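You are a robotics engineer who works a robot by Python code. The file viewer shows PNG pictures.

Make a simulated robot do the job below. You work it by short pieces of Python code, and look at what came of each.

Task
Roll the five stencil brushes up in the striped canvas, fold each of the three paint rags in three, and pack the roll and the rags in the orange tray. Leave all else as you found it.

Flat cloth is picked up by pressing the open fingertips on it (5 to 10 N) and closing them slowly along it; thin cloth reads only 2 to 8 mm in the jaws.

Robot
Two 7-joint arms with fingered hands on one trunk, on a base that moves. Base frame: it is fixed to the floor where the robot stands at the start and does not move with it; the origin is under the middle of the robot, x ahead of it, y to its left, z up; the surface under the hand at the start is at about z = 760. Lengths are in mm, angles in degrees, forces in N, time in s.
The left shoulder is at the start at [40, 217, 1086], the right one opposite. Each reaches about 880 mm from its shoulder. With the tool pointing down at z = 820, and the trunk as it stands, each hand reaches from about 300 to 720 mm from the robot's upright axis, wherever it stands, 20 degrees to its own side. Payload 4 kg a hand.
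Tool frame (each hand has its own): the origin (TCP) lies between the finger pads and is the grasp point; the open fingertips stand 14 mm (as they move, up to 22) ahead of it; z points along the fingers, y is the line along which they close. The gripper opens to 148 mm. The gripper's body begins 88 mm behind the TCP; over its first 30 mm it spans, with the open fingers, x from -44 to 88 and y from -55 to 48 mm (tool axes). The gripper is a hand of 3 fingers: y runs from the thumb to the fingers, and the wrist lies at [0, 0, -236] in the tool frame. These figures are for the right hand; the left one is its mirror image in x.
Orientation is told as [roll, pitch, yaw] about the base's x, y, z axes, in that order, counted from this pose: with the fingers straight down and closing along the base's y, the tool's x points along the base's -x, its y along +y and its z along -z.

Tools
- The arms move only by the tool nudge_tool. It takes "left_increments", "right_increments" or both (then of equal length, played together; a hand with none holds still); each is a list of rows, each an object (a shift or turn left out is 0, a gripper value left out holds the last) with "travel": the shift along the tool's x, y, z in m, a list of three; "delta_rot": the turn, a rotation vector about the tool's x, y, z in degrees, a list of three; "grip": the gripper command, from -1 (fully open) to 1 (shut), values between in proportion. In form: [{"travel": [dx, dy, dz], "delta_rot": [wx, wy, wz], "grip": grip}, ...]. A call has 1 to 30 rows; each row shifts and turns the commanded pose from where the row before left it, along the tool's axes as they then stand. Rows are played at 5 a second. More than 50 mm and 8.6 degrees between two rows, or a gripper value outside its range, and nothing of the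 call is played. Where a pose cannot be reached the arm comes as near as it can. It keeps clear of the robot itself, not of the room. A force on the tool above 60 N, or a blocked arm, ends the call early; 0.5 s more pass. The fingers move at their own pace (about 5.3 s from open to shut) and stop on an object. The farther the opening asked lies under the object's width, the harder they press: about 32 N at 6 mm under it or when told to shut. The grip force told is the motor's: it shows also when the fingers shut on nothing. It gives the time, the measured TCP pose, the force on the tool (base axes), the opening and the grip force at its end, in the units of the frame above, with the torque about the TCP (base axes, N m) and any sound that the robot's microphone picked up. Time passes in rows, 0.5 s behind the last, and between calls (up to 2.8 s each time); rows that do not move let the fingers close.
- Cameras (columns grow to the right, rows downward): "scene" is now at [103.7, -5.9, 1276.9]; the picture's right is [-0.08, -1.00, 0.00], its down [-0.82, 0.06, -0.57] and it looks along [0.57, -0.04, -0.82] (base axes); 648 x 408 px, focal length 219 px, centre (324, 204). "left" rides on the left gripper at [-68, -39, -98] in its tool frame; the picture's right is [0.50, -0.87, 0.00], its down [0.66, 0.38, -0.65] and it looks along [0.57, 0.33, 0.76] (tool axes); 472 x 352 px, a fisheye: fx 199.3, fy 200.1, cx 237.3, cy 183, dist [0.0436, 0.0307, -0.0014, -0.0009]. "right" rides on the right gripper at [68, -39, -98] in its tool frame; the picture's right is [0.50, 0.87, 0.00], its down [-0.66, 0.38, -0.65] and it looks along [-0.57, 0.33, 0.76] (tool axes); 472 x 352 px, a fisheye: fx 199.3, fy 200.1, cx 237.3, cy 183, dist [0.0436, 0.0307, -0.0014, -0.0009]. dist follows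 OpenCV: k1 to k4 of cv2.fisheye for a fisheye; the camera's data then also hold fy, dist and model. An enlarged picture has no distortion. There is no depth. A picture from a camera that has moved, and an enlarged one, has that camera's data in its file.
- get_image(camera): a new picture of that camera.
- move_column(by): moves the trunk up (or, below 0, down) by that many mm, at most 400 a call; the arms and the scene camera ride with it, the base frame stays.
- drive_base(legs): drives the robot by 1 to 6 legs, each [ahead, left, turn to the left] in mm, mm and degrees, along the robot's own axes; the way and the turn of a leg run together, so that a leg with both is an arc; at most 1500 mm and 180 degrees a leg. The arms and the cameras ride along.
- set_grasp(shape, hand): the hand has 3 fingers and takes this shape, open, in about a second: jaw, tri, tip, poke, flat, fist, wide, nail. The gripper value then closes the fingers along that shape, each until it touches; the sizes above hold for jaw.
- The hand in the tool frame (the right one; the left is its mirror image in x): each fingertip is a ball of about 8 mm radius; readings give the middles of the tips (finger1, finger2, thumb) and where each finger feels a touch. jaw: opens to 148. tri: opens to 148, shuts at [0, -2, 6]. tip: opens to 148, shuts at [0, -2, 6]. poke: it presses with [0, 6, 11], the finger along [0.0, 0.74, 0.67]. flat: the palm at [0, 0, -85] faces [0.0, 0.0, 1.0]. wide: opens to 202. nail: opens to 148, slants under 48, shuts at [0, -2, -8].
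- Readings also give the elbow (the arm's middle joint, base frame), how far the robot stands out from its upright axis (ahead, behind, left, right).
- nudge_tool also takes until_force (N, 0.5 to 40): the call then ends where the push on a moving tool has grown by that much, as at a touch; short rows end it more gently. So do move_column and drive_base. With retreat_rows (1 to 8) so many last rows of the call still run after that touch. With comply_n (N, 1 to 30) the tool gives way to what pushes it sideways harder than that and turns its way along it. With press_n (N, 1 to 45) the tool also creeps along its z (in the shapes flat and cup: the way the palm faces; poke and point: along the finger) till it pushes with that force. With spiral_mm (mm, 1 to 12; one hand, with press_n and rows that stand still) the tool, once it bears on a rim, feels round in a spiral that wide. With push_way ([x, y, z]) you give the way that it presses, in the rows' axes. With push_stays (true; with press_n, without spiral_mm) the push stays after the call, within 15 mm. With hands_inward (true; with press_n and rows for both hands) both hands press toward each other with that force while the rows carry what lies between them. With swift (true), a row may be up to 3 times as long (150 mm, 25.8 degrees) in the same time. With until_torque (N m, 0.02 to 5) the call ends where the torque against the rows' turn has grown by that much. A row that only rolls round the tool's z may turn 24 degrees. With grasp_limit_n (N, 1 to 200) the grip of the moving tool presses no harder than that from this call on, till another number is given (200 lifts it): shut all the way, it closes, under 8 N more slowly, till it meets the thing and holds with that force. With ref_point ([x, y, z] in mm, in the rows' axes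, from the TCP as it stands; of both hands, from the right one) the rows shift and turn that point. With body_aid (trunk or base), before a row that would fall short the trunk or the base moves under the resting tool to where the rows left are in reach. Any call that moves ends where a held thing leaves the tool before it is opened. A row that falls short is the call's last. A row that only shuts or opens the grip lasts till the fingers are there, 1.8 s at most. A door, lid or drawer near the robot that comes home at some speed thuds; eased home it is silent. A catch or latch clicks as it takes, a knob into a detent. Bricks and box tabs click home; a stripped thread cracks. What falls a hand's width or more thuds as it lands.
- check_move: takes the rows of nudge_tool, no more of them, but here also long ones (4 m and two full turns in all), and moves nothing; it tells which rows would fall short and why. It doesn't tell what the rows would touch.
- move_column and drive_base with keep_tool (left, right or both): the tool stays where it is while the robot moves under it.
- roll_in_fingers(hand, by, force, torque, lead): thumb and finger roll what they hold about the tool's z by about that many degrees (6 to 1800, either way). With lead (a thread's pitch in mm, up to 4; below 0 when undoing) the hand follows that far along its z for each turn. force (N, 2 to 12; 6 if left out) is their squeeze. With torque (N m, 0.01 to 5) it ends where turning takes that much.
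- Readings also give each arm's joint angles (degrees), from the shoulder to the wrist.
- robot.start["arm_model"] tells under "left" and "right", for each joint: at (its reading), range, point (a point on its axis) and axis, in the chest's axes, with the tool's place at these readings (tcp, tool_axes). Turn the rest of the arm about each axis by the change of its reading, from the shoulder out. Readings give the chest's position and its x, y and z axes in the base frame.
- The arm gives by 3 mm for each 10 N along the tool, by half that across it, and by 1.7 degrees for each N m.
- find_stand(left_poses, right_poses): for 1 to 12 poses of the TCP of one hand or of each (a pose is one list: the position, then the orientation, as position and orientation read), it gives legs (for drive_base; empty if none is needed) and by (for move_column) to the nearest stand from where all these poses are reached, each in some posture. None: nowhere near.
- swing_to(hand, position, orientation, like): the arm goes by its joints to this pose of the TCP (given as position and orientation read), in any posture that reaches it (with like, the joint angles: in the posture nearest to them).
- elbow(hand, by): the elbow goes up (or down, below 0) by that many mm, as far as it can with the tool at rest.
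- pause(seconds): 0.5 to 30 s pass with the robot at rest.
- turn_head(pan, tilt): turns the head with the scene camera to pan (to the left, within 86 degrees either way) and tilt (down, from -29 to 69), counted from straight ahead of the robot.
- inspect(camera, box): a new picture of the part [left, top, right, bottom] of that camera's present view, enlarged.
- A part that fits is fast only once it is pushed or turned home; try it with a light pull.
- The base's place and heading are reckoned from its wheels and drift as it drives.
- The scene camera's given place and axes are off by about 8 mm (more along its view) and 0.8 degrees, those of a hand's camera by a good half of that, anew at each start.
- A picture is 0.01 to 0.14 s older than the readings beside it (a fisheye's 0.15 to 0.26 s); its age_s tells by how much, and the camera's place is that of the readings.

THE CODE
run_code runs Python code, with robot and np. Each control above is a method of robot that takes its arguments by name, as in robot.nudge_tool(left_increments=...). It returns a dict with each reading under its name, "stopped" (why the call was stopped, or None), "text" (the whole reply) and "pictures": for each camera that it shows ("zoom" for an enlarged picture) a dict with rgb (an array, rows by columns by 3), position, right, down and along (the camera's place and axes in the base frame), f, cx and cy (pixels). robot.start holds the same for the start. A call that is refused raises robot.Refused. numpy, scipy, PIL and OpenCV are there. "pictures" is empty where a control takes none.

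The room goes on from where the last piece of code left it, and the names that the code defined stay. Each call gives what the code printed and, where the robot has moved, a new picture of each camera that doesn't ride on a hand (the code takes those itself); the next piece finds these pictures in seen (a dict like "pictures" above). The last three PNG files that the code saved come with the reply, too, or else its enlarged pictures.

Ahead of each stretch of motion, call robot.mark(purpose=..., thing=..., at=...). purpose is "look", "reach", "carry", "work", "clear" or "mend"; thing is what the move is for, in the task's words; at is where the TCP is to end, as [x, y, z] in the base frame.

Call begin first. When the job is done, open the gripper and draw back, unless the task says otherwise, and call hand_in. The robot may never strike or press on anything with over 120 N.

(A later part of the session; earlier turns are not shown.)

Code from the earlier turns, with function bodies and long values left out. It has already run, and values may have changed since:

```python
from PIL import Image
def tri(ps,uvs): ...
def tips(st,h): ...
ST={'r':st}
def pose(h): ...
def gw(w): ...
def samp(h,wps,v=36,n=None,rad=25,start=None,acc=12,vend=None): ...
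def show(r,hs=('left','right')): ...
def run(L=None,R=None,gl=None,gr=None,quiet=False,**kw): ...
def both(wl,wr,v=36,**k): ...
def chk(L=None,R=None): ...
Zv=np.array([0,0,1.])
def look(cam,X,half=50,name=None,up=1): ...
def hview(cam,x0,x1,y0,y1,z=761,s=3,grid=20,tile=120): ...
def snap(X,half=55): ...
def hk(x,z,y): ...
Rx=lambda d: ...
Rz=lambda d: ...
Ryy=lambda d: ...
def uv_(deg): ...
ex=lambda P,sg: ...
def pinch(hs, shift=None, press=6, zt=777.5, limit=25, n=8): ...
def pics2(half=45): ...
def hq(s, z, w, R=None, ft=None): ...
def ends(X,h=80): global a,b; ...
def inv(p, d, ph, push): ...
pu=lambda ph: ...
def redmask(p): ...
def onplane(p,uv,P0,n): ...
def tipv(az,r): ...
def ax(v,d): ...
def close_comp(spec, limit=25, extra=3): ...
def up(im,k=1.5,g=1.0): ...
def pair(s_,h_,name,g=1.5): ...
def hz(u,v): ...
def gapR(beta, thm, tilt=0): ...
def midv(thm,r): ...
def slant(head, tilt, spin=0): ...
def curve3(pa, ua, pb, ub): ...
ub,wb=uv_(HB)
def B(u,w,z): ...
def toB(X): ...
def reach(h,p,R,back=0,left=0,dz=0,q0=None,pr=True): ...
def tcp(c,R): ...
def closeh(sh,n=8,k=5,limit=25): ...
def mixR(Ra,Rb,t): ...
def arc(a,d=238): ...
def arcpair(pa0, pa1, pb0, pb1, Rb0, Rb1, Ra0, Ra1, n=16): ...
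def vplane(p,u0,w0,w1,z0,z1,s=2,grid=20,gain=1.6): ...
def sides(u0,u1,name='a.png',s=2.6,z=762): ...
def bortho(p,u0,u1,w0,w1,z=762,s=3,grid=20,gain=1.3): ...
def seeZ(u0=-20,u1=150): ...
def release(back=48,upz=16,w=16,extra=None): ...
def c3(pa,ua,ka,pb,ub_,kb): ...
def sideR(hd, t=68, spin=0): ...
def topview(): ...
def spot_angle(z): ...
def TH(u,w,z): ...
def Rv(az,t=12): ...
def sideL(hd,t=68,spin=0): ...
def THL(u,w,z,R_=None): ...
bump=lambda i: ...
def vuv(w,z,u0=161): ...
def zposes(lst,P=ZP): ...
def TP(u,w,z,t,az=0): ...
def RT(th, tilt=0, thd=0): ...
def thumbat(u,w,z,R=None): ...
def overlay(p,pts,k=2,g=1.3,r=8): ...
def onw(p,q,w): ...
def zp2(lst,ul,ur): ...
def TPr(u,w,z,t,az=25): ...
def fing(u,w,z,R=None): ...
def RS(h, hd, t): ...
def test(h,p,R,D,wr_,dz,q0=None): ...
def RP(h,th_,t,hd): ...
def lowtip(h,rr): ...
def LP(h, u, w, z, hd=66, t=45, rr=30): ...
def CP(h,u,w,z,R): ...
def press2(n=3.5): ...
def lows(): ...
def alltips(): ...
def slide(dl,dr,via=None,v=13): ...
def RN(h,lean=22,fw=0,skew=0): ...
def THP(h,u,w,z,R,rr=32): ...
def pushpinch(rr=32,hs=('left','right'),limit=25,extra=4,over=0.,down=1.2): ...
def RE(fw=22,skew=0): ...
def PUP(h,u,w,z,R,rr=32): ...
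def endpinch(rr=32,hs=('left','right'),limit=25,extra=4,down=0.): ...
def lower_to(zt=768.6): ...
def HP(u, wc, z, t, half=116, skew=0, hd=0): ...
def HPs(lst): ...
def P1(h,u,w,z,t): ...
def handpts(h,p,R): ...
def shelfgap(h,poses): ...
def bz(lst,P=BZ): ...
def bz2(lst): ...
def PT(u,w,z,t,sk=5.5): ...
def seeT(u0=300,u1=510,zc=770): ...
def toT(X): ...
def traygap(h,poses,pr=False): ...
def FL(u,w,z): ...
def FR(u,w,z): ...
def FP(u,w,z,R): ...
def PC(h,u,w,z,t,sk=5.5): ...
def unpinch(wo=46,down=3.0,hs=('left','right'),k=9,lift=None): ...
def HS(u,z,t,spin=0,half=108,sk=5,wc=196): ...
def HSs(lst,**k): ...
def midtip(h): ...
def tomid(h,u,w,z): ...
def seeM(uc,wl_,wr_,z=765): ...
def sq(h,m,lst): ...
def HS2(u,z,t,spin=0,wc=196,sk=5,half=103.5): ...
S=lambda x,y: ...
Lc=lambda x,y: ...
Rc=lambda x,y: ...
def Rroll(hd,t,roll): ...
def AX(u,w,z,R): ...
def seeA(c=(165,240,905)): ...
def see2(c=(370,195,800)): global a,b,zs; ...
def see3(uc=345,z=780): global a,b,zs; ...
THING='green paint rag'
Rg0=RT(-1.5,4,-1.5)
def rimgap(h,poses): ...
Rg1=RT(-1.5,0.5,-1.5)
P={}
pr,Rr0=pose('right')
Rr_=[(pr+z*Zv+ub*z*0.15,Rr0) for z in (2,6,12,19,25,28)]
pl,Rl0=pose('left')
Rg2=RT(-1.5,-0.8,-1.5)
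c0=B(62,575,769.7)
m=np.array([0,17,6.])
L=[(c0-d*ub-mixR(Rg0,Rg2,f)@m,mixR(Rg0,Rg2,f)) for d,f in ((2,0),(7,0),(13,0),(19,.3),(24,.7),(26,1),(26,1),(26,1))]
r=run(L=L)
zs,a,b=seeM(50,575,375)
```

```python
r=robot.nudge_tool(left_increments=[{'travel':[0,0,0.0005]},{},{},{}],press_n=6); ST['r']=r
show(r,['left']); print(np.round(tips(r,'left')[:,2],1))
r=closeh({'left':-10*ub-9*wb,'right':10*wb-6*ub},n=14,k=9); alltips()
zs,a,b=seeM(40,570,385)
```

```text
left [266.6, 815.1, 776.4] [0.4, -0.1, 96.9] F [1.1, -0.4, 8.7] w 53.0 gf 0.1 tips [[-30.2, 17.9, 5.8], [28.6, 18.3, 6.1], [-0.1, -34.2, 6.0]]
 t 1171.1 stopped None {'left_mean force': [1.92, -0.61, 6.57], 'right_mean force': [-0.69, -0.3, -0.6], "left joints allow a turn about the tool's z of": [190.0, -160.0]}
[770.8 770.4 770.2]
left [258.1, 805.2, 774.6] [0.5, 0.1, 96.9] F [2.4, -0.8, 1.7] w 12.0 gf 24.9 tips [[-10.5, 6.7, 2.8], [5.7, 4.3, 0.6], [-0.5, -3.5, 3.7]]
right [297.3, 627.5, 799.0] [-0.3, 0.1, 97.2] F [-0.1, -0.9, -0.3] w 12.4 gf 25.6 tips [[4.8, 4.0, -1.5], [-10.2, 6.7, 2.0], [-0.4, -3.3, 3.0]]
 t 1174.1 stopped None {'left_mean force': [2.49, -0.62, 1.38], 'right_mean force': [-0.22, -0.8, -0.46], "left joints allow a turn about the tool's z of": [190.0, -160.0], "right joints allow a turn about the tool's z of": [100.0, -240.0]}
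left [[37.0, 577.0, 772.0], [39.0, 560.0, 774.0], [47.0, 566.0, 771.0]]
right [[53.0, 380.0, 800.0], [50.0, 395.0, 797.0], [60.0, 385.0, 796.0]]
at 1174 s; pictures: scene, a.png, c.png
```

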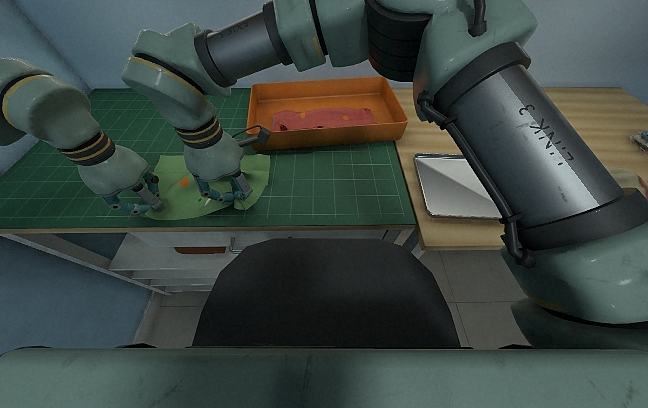

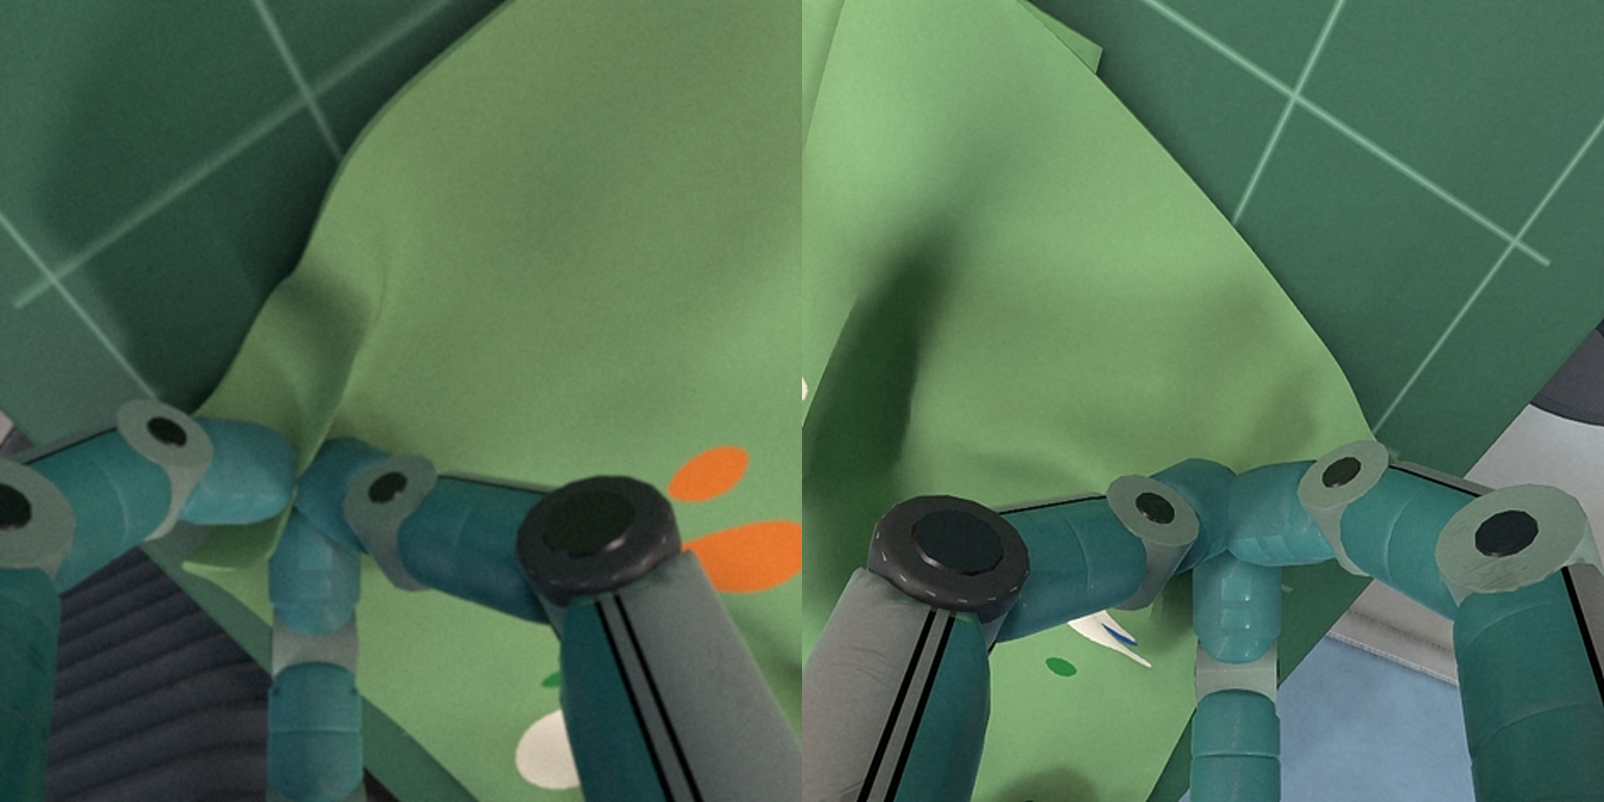

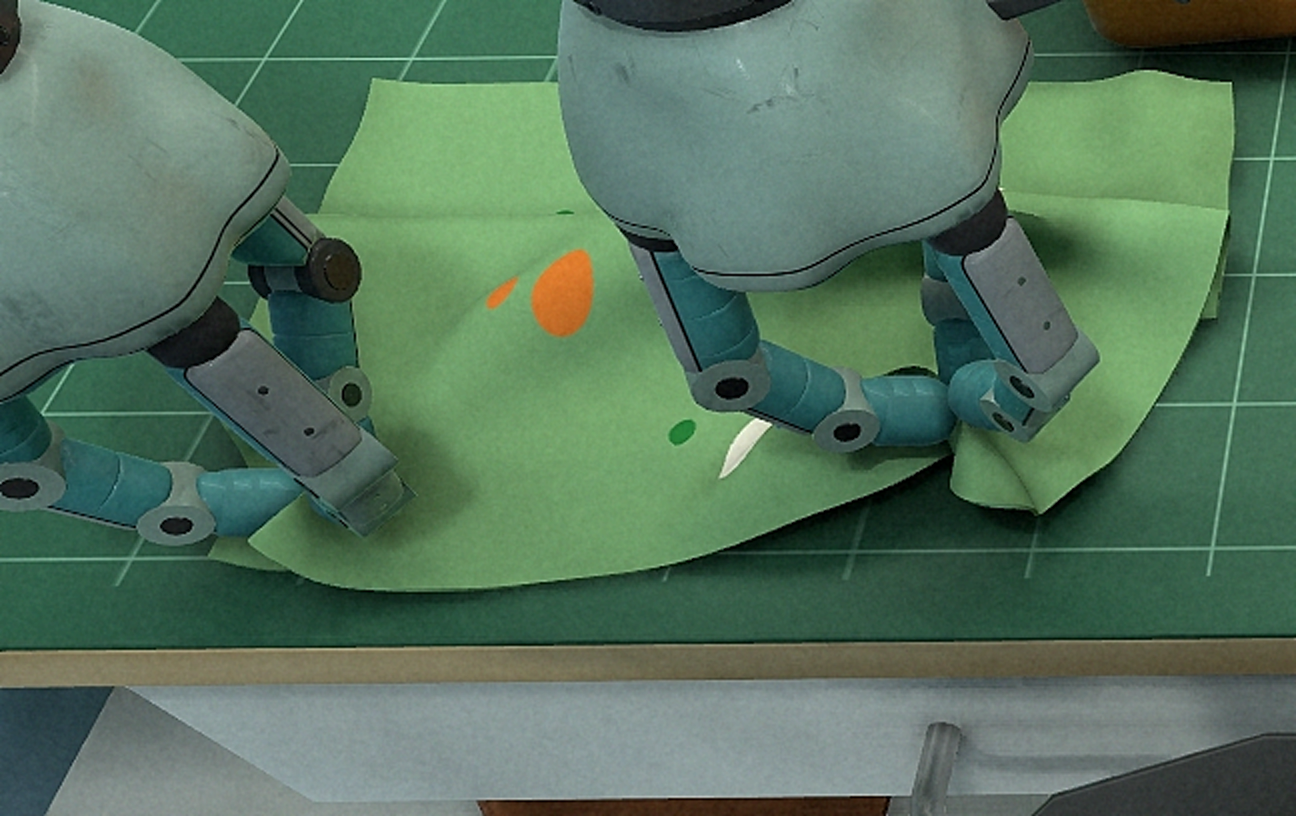

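```python
robot.mark(purpose='carry',thing=THING,at=[float(x) for x in HS(120,1010,42,0,92,0,455)[0][0]])
pl,Rl0=pose('left'); pr,Rr0=pose('right')
w1=[HS(55,812,2,0,91,2,477),HS(85,890,18,0,92,0,475),HS(115,985,38,0,92,0,470)]
wl=[(pl+18*Zv+2*ub,Rl0)]+[x[0] for x in w1]; wr=[(pr+4*Zv,Rr0)]+[x[1] for x in w1]
n=26
L=samp('left',wl,v=14,acc=2.5,rad=12,n=n); 
# right hand follows the left's height once that has caught up
zL=np.array([toB(p+6*R[:,2])[2] for p,R in L]); D=samp('right',wr,v=1,acc=100,rad=12,n=400); zD=np.array([toB(p+6*R[:,2])[2] for p,R in D])
Rr_=[D[min(399,int(np.searchsorted(zD,max(z,zD[0]+ (z-770)*0.3))))] for z in zL]
print([round(np.linalg.norm(p+6*R[:,2]-q-6*Q[:,2])) for (p,R),(q,Q) in zip(L,Rr_)])
t=chk(L,Rr_)
if 'every row' in t:
    r=run(L,Rr_); alltips()
    zs=look('scene',B(120,470,880),95); Image.fromarray(up(zs['rgb'],1.9,1.6)).save('c.png')
    a=look('left',pose('left')[0]-20*Zv,90); b=look('right',pose('right')[0]-20*Zv,90)
    Image.fromarray(np.hstack([up(a['rgb'],1.7,1.4),up(b['rgb'],1.7,1.4)])).save('a.png')
```

```text
[184, 183, 183, 182, 182, 182, 182, 182, 183, 183, 183, 183, 184, 184, 184, 184, 184, 184, 184, 184, 184, 184, 184, 184, 184, 184]
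every row is in reach
left fingertips at the last pose, as now bent (base frame): [[319.0, 821.0, 983.0], [323.0, 805.0, 986.0], [330.0, 812.0, 989.0]]
right fingertips at the last pose, as now bent (base frame): [[349.0, 623.0, 988.0], [347.0, 638.0, 984.0], [357.0, 629.0, 990.0]]
left [325.0, 811.5, 988.8] [-37.9, 0.1, 98.5] F [-0.7, -1.4, -2.6] w 12.0 gf 25.5 tips [[-10.5, 6.7, 2.8], [5.2, 3.2, 0.9], [-0.5, -3.5, 3.7]]
right [352.2, 628.2, 989.4] [-38.0, 0.1, 98.3] F [0.5, -2.4, 2.0] w 12.4 gf 24.5 tips [[4.8, 4.0, -1.5], [-8.3, 7.3, 2.0], [-0.4, -3.3, 3.0]]
 t 1180.1 stopped None {"left joints allow a turn about the tool's z of": [190.0, -150.0], "right joints allow a turn about the tool's z of": [130.0, -30.0]}
left [[107.0, 573.0, 982.0], [109.0, 557.0, 986.0], [116.0, 563.0, 988.0]]
right [[107.0, 372.0, 988.0], [107.0, 385.0, 983.0], [116.0, 377.0, 989.0]]
at 1182 s; pictures: scene, c.png, a.png
```

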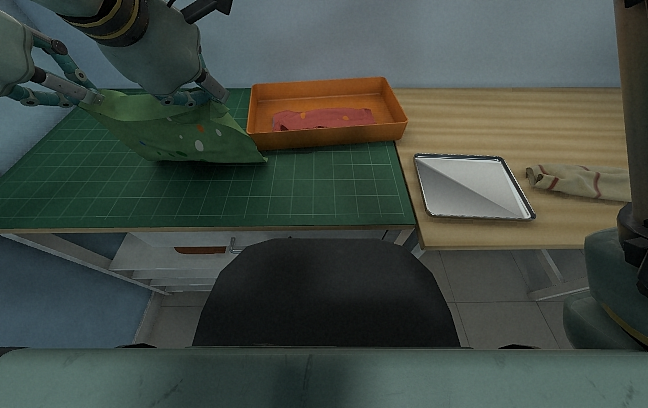

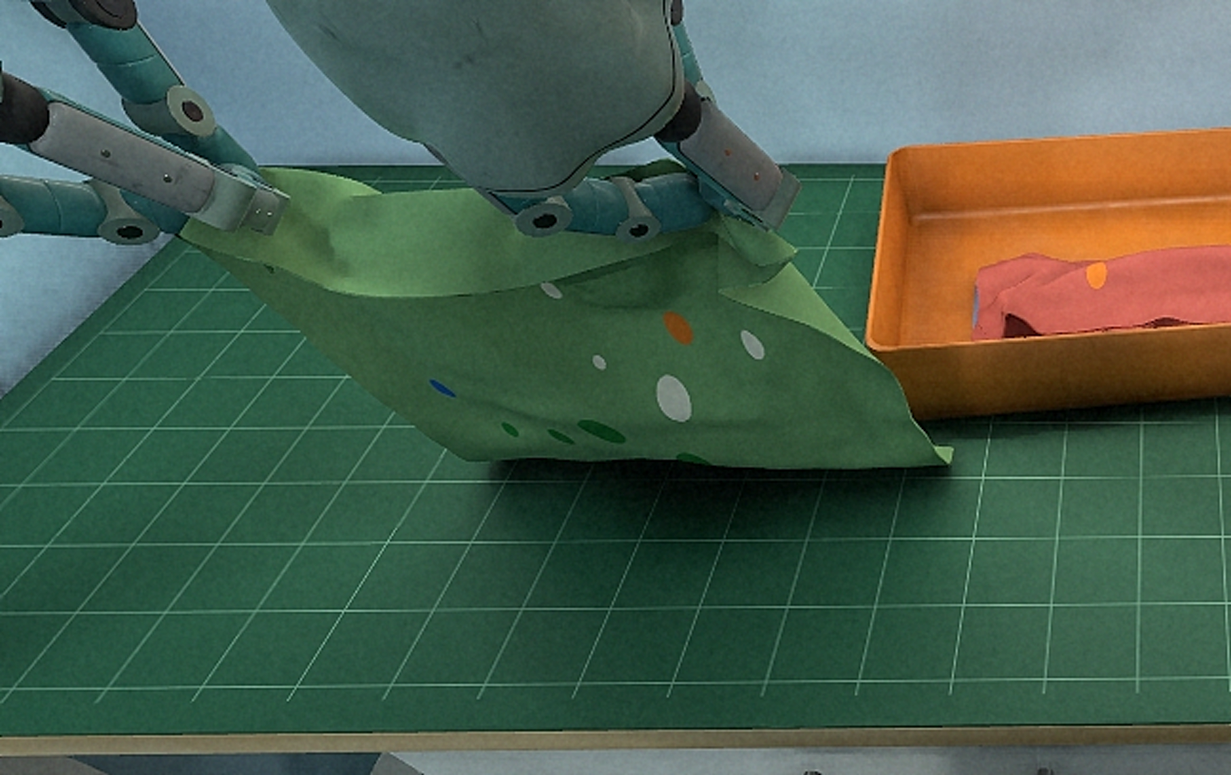

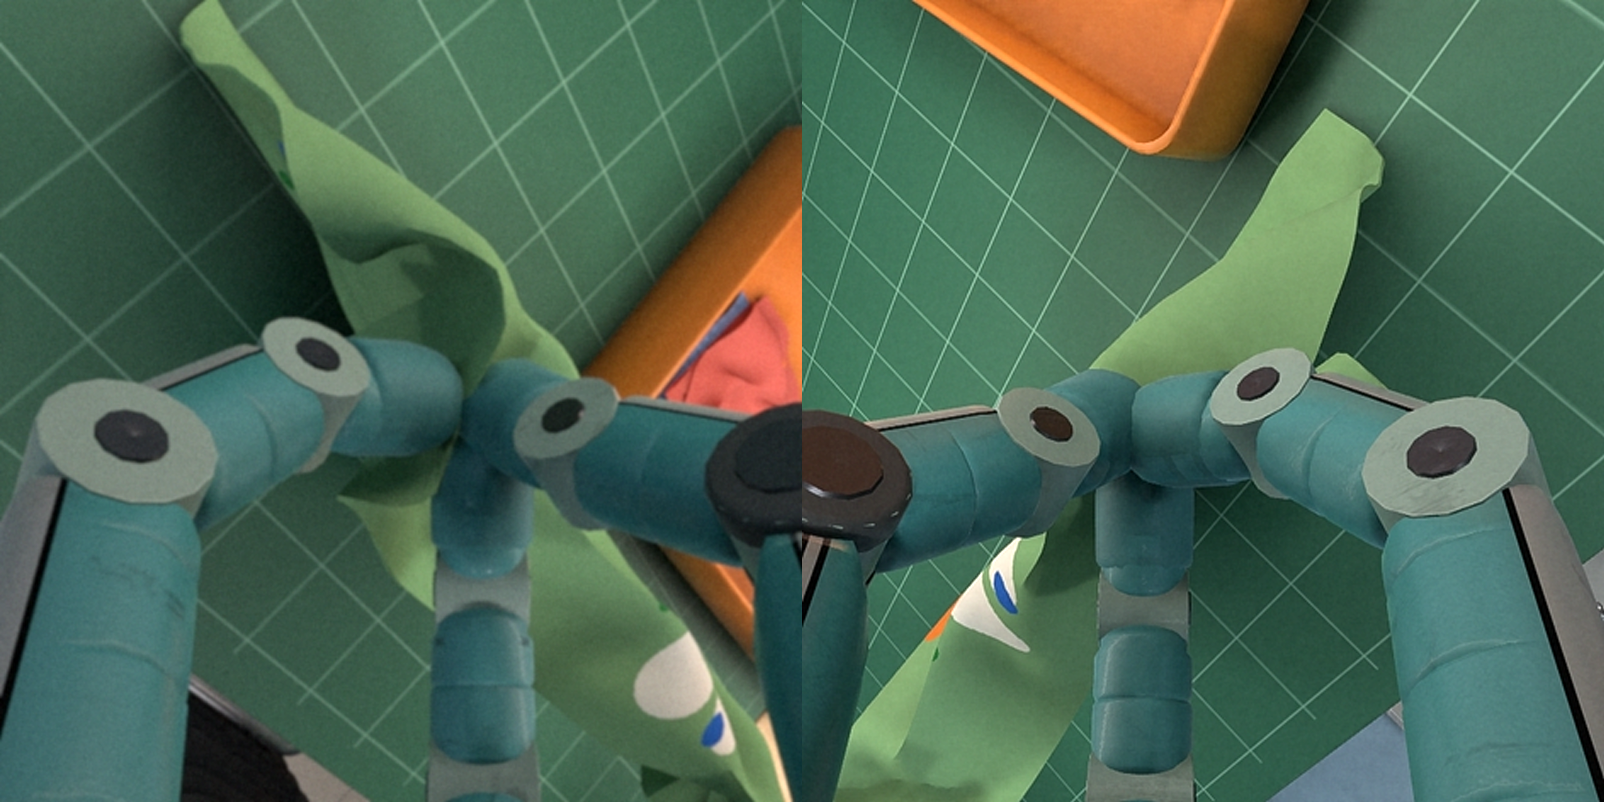

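```python
w1=[HS(150,1030,45,0,92.5,0,466),HS(158,1088,53,0,93,2,420),HS(165,1102,56,0,94,4,290),HS(182,1104,56,0,94,5,197)]
L,Rr_=both([x[0] for x in w1],[x[1] for x in w1],v=19,acc=3,rad=30)
print(len(L),[round(np.linalg.norm(p+6*R[:,2]-q-6*Q[:,2])) for (p,R),(q,Q) in zip(L,Rr_)]); t=chk(L,Rr_)
if 'every row' in t:
    robot.mark(purpose='carry',thing=THING,at=[float(x) for x in L[-1][0]])
    r=run(L,Rr_); robot.pause(seconds=0.8); alltips()
    zs=look('scene',B(190,197,900),70); Image.fromarray(up(zs['rgb'],1.9,1.8)).save('c.png')
    a=look('left',B(185,260,900),95); b=look('right',B(195,130,900),95)
    Image.fromarray(np.hstack([up(a['rgb'],1.7,1.4),up(b['rgb'],1.7,1.4)])).save('a.png')
```

```text
26 [185, 185, 185, 185, 185, 185, 186, 186, 186, 186, 187, 187, 187, 187, 187, 187, 187, 188, 188, 188, 188, 188, 188, 188, 188, 188]
every row is in reach
left fingertips at the last pose, as now bent (base frame): [[417.0, 560.0, 1099.0], [421.0, 543.0, 1102.0], [426.0, 551.0, 1108.0]]
right fingertips at the last pose, as now bent (base frame): [[464.0, 362.0, 1104.0], [461.0, 376.0, 1099.0], [470.0, 369.0, 1109.0]]
left [421.1, 549.5, 1106.0] [-56.3, -0.3, 103.1] F [-1.6, -1.8, -3.3] w 10.6 gf 24.9 tips [[-10.4, 7.5, 2.0], [5.2, 3.2, 0.9], [0.1, -2.8, 3.6]]
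right [466.0, 368.1, 1107.3] [-56.2, 0.1, 103.3] F [0.7, -2.7, 2.8] w 12.4 gf 25.0 tips [[5.2, 2.5, -1.3], [-8.3, 7.3, 2.0], [-0.4, -3.3, 3.0]]
 t 1188.1 stopped None {"left joints allow a turn about the tool's z of": [250.0, -130.0], "right joints allow a turn about the tool's z of": [140.0, -250.0]}
left [[165.0, 299.0, 1099.0], [167.0, 284.0, 1103.0], [172.0, 289.0, 1106.0]]
right [[184.0, 98.0, 1106.0], [183.0, 111.0, 1100.0], [190.0, 104.0, 1108.0]]
at 1189 s; pictures: scene, c.png, a.png
```

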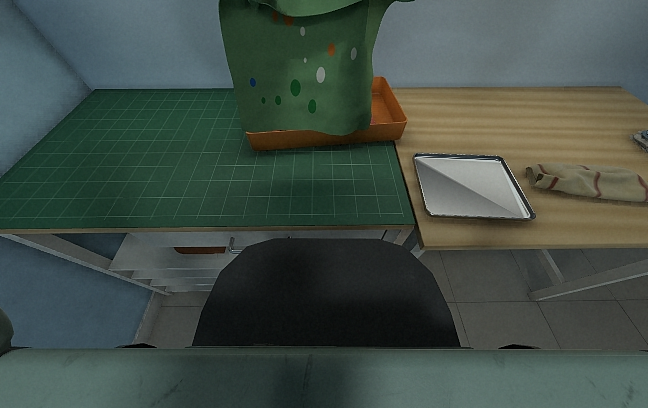

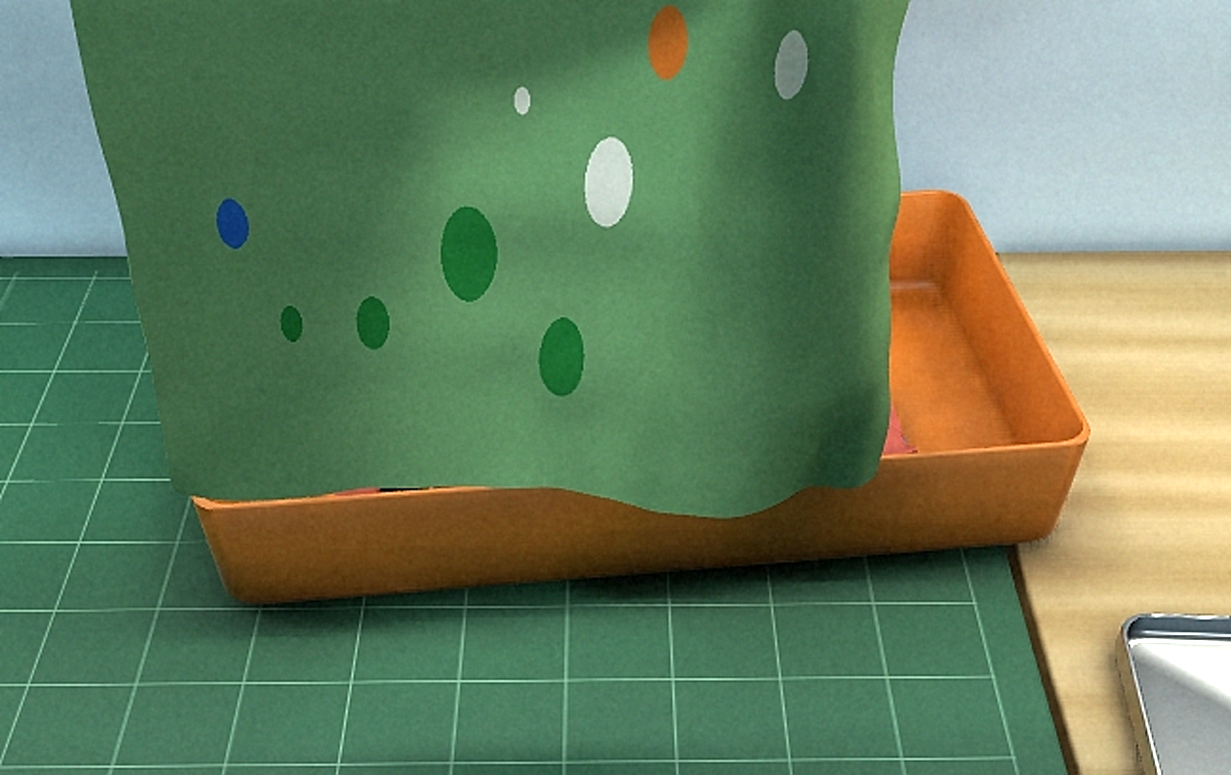

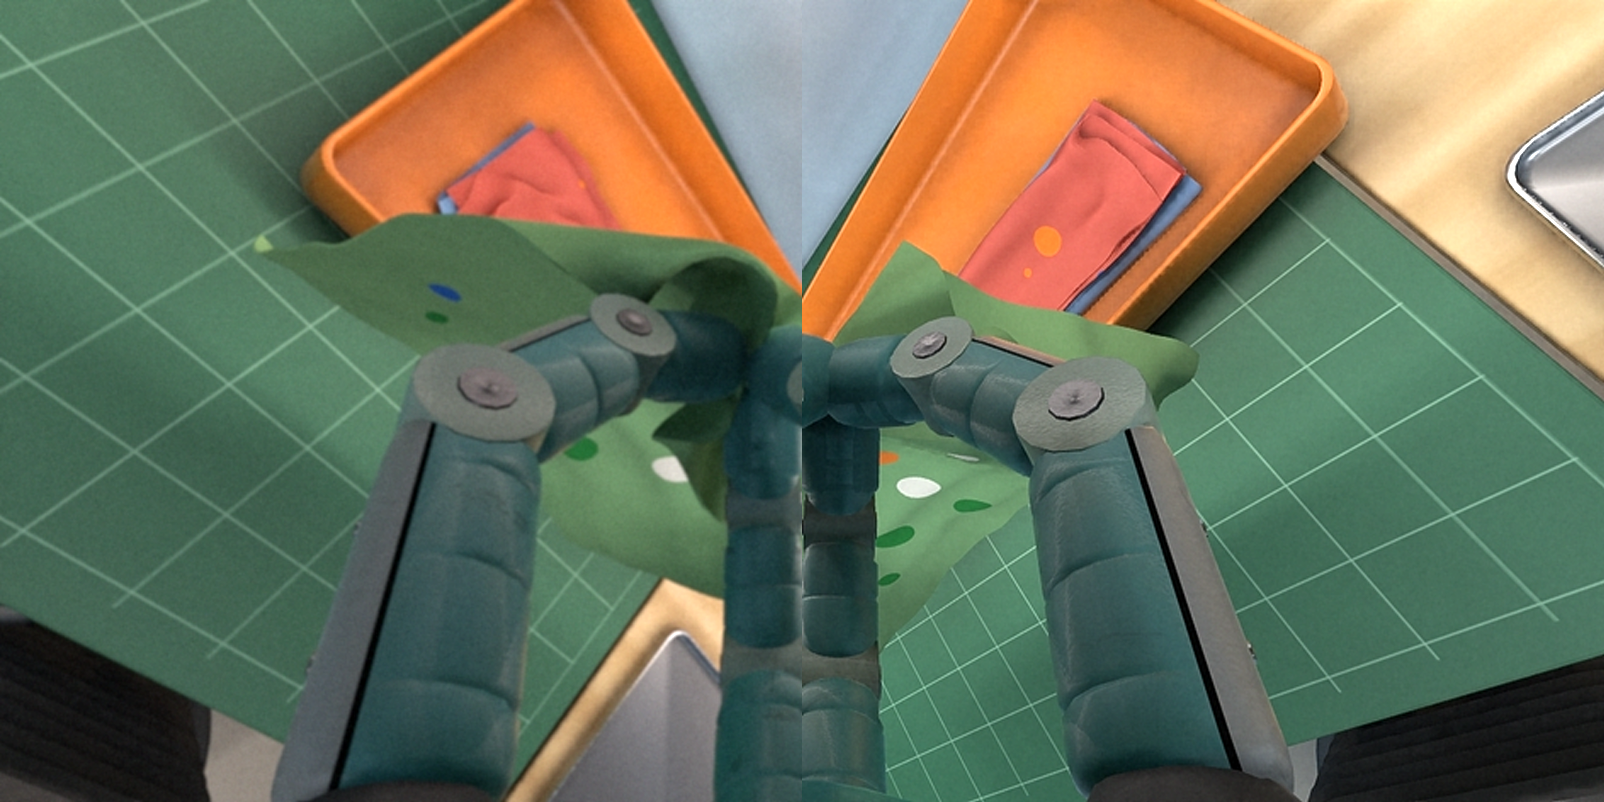

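```python
sc=[(172,488),(210,497),(330,493),(480,487),(560,488),(650,511),(720,519),(770,507),(810,488),(860,488),(878,478),(888,420)]
print('left cam');E=c3(a,[(256,252),(300,280),(350,315),(410,345),(540,490),(548,525),(580,548),(650,572),(720,598)],1.7,zs,sc,1.9)
print('right cam');E=c3(b,[(x-802,y) for x,y in [(1198,352),(1195,375),(1160,400),(1028,500),(960,565),(925,605),(885,645)]],1.7,zs,sc,1.9)
X,e=tri([zs,a],[S(172,488),Lc(256,252)]); print('Lc',toB(X).round(),e)
for q in ((878,478),(888,420),(860,488)):
    X,e=tri([zs,b],[S(*q),Rc(1198,352)]); print('Rc',toB(X).round(),e)
for sp,lp in (((232,223),(445,293)),((291,324),(436,317))):
    X,e=tri([zs,a],[S(*sp),Lc(*lp)]); print(toB(X).round(),e)
for sp,rp in (((609,181),(918,487)),((561,356),(972,505)),((791,64),(963,458))):
    X,e=tri([zs,b],[S(*sp),Rc(*rp)]); print(toB(X).round(),e)
```

```text
left cam
[[165.0, 362.0, 875.0], [170.0, 346.0, 868.0], [176.0, 323.0, 865.0], [188.0, 296.0, 857.0], [185.0, 187.0, 849.0], [173.0, 172.0, 856.0], [177.0, 143.0, 855.0], [197.0, 92.0, 860.0], [197.0, 83.0, 898.0]]
right cam
[[203.0, 94.0, 847.0], [188.0, 94.0, 884.0], [194.0, 122.0, 850.0], [192.0, 219.0, 853.0], [182.0, 284.0, 861.0], [173.0, 323.0, 867.0], [164.0, 367.0, 877.0]]
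Lc [163. 364. 878.] [array([ 2.5, -0.9]), array([-3.4, -1.4])]
Rc [202.  92. 852.] [array([-1.6, -0.9]), array([ 1.9, -0.5])]
Rc [197.  90. 880.] [array([2.7, 1.4]), array([-3.2,  0.8])]
Rc [204.  96. 844.] [array([1. , 0.5]), array([-1.2,  0.3])]
[180. 321. 967.] [array([ 0.7, -0.4]), array([-0.9, -0.3])]
[183. 311. 931.] [array([ 0.6, -0.3]), array([-0.8, -0.3])]
[206. 200. 967.] [array([-0.6, -0.7]), array([ 0.7, -0.2])]
[198. 219. 909.] [array([-0.1, -0.1]), array([ 0.1, -0. ])]
[ 189.  145. 1008.] [array([-0.4, -0.5]), array([ 0.6, -0.1])]
at 1189 s; pictures: none, as the robot has not moved
```

```python
def HG(lst,dz=19,half=93.5,sk=2,wc=193):
    wl=[];wr=[]
    for x in lst:
        u,z,t,spin=x[:4]; d=x[4] if len(x)>4 else dz; du=x[5] if len(x)>5 else 0
        (p,R),(q,Q)=HS(u,z,t,spin,half,sk,wc); wl.append((p-Zv*d/2+ub*du/2,R)); wr.append((q+Zv*d/2-ub*du/2,Q))
    return wl,wr
wl,wr=HG([(232,1097,64,8,15),(274,1085,70,16),(308,1038,72,20),(376,1035,72,20)])
L,Rr_=both(wl,wr,v=15,acc=3.5)
g=(shelfgap('left',L),shelfgap('right',Rr_)); print(len(L),g); t=chk(L,Rr_)
if 'every row' in t and min(g)>=15:
    robot.mark(purpose='carry',thing=THING,at=[float(x) for x in L[-1][0]])
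    r=run(L,Rr_); robot.pause(seconds=0.6)
    zs=look('scene',B(385,195,830),55); Image.fromarray(up(zs['rgb'],1.9,1.8)).save('c.png')
    a=look('left',B(385,280,790),70); b=look('right',B(395,110,790),70)
    Image.fromarray(np.hstack([up(a['rgb'],1.7,1.5),up(b['rgb'],1.7,1.5)])).save('a.png')
```

```text
21 (39, 19)
every row is in reach
left fingertips at the last pose, as now bent (base frame): [[616.0, 584.0, 1016.0], [621.0, 570.0, 1025.0], [623.0, 578.0, 1028.0]]
right fingertips at the last pose, as now bent (base frame): [[650.0, 388.0, 1041.0], [650.0, 403.0, 1041.0], [656.0, 391.0, 1048.0]]
left [618.7, 576.2, 1026.7] [-70.8, 19.3, 107.0] F [-2.5, -2.3, -4.0] w 10.6 gf 25.3 tips [[-10.4, 7.5, 2.0], [5.2, 3.2, 0.9], [0.1, -2.8, 3.6]]
right [651.3, 392.4, 1045.1] [-70.8, -19.2, 93.8] F [1.6, -3.9, 3.5] w 11.0 gf 25.1 tips [[5.8, 3.0, -0.8], [-8.9, 8.0, 2.5], [0.2, -3.8, 4.1]]
 t 1193.8 stopped None {"left joints allow a turn about the tool's z of": [300.0, -80.0], "right joints allow a turn about the tool's z of": [90.0, -300.0]}
at 1195 s; pictures: scene, c.png, a.png
```

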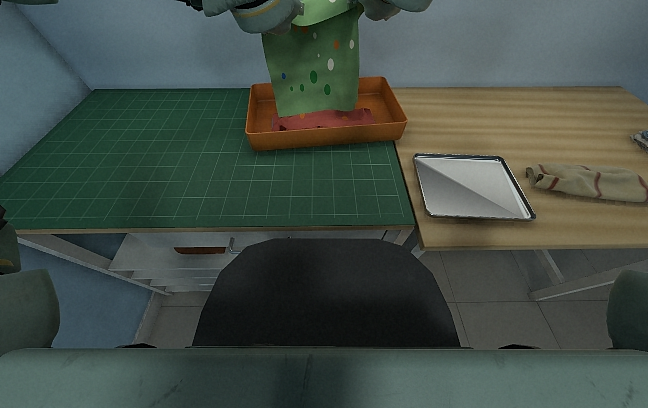

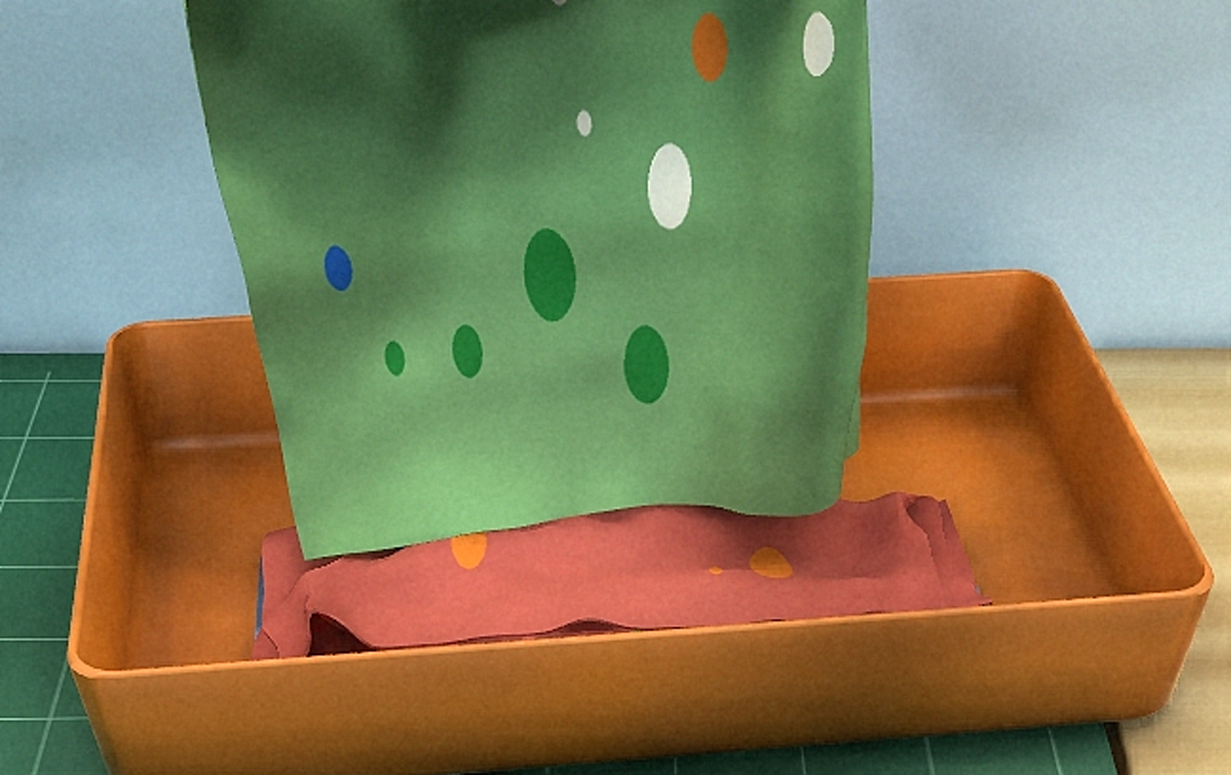

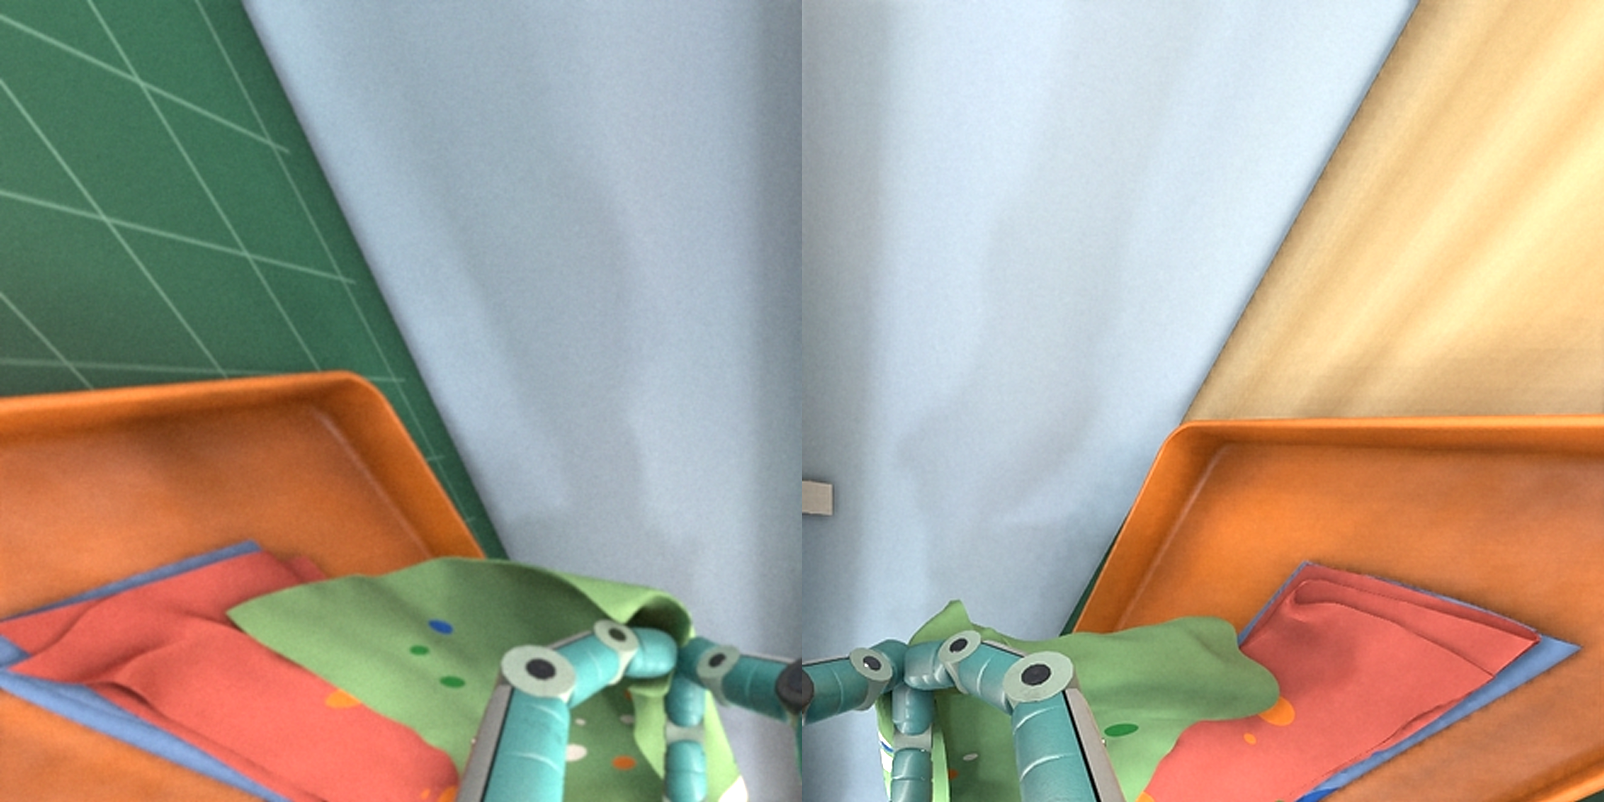

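```python
sc=[(305,559),(400,548),(540,523),(600,511),(680,505),(740,512),(790,517),(835,505),(845,462),(858,450),(862,380)]
print('left cam');E=c3(a,[(226,612),(290,660),(345,690),(400,725),(450,760)],1.7,zs,sc,1.9)
print('right cam');E=c3(b,[(x-802,y) for x,y in [(1205,617),(1238,630),(1240,655),(1275,680),(1278,705),(1240,718),(1190,728),(1160,765),(1145,800)]],1.7,zs,sc,1.9)
X,e=tri([zs,a],[S(305,559),Lc(226,612)]); print('Lc',toB(X).round(),e)
X,e=tri([zs,b],[S(858,450),Rc(1225,619)]); print('Rc',toB(X).round(),e)
Image.fromarray(np.hstack([bortho(a,260,450,230,380,z=778,s=4,gain=1.4),bortho(b,260,450,10,160,z=778,s=4,gain=1.4)])).save('b.png')
```

```text
left cam
[[344.0, 322.0, 784.0], [346.0, 290.0, 786.0], [354.0, 259.0, 786.0], [361.0, 219.0, 790.0], [369.0, 166.0, 790.0]]
right cam
[[402.0, 94.0, 820.0], [400.0, 105.0, 768.0], [367.0, 100.0, 830.0], [350.0, 107.0, 811.0], [332.0, 105.0, 845.0], [348.0, 141.0, 800.0], [365.0, 174.0, 792.0], [359.0, 218.0, 791.0], [345.0, 252.0, 794.0]]
Lc [343. 323. 784.] [array([ 1.2, -0.5]), array([-1.7, -0.8])]
Rc [400.  94. 796.] [array([-1.6, -1. ]), array([ 1.6, -0.7])]
at 1195 s; pictures: b.png
```

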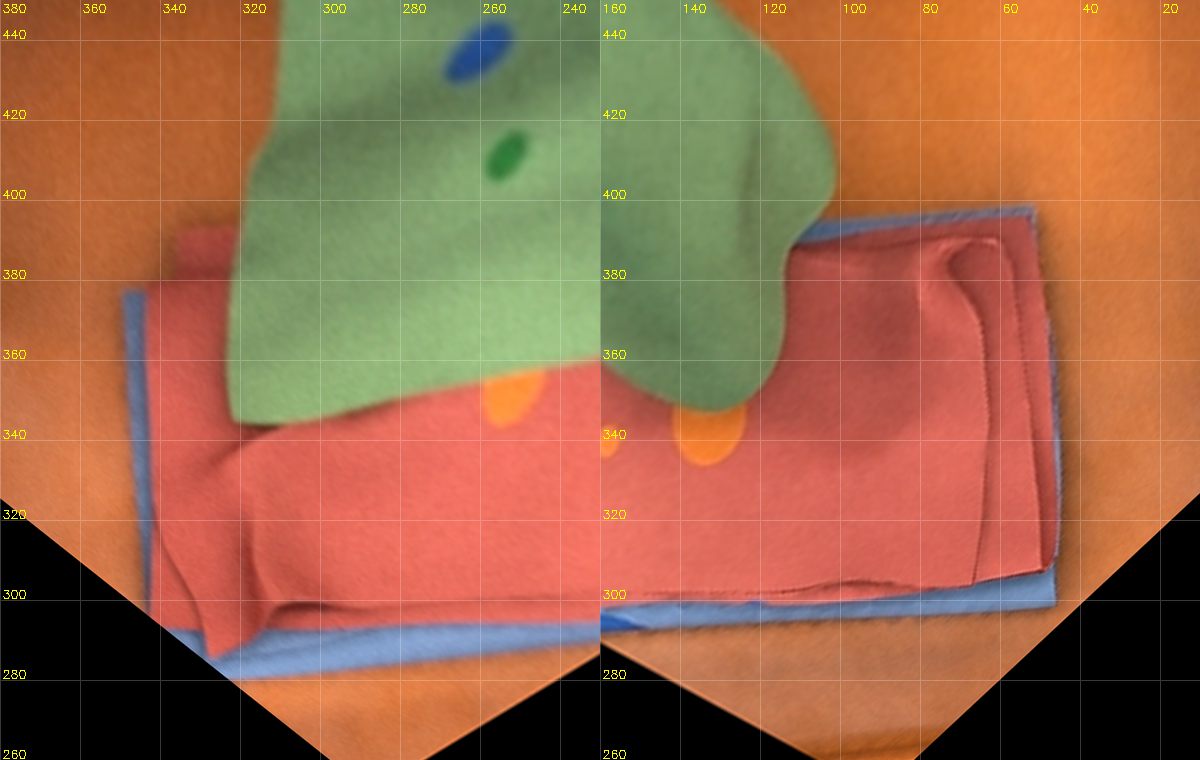

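```python
for t_,sp in ((72,20),(72,0),(78,0),(82,0),(86,0),(80,8),(84,-8),(88,-12)):
    wl,wr=HG([(388,1041,t_,sp,15)])
    ql=reach('left',*wl[0],pr=False); qr=reach('right',*wr[0],pr=False)
    print(t_,sp,shelfgap('left',wl),shelfgap('right',wr),round(ql[1],1),round(qr[1],1),qr[0].round())
```

```text
72 20 33 18 0.0 0.0 [ 122.   23. -113.   95. -155.   69.   93.]
72 0 25 10 0.0 0.0 [ 126.   21. -120.   95. -153.   65.   79.]
78 0 33 18 0.0 0.0 [ 135.   14. -138.   99. -161.   58.  105.]
82 0 38 23 4.2 4.6 [ 138.    9. -144.   98. -161.   56.  113.]
86 0 41 26 9.1 9.6 [ 137.    8. -144.   98. -161.   58.  113.]
80 8 37 22 1.7 2.2 [ 138.   10. -144.   99. -161.   55.  121.]
84 -8 30 15 6.7 7.1 [ 138.    8. -144.   98. -161.   57.  105.]
88 -12 31 16 11.6 12.1 [ 137.    7. -144.   97. -161.   60.  101.]
at 1195 s; pictures: none, as the robot has not moved
```

```python
wl,wr=HG([(388,1041,77,0,15)],half=94.5,sk=0)
L,Rr_=both(wl,wr,v=6,acc=2.5)
g=(shelfgap('left',L),shelfgap('right',Rr_)); print(len(L),g); t=chk(L,Rr_)
def see4():
    global zs,a,b
    zs=look('scene',B(385,195,850),60); Image.fromarray(up(zs['rgb'],1.9,1.8)).save('c.png')
    a=look('left',B(385,280,800),62); b=look('right',B(395,110,800),62)
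    Image.fromarray(np.hstack([up(a['rgb'],1.7,1.5),up(b['rgb'],1.7,1.5)])).save('a.png')
if 'every row' in t and min(g)>=14:
    robot.mark(purpose='carry',thing=THING,at=[float(x) for x in L[-1][0]])
    r=run(L,Rr_); robot.pause(seconds=0.6); see4()
```

```text
21 (32, 17)
every row is in reach
left fingertips at the last pose, as now bent (base frame): [[632.0, 590.0, 1026.0], [634.0, 573.0, 1030.0], [638.0, 580.0, 1037.0]]
right fingertips at the last pose, as now bent (base frame): [[660.0, 385.0, 1048.0], [660.0, 399.0, 1042.0], [666.0, 392.0, 1053.0]]
left [633.3, 579.2, 1033.9] [-76.6, -0.3, 98.5] F [-3.1, -2.5, -4.9] w 10.6 gf 24.7 tips [[-10.2, 8.1, 2.3], [5.2, 3.2, 0.9], [0.1, -2.8, 3.6]]
right [660.9, 391.6, 1050.5] [-76.9, -0.2, 98.5] F [1.4, -4.2, 4.4] w 11.0 gf 25.1 tips [[4.7, 2.8, -1.4], [-8.6, 7.9, 1.8], [0.2, -3.8, 4.1]]
 t 1199.3 stopped None {"left joints allow a turn about the tool's z of": [280.0, -80.0], "right joints allow a turn about the tool's z of": [90.0, -280.0]}
at 1200 s; pictures: scene, c.png, a.png
```

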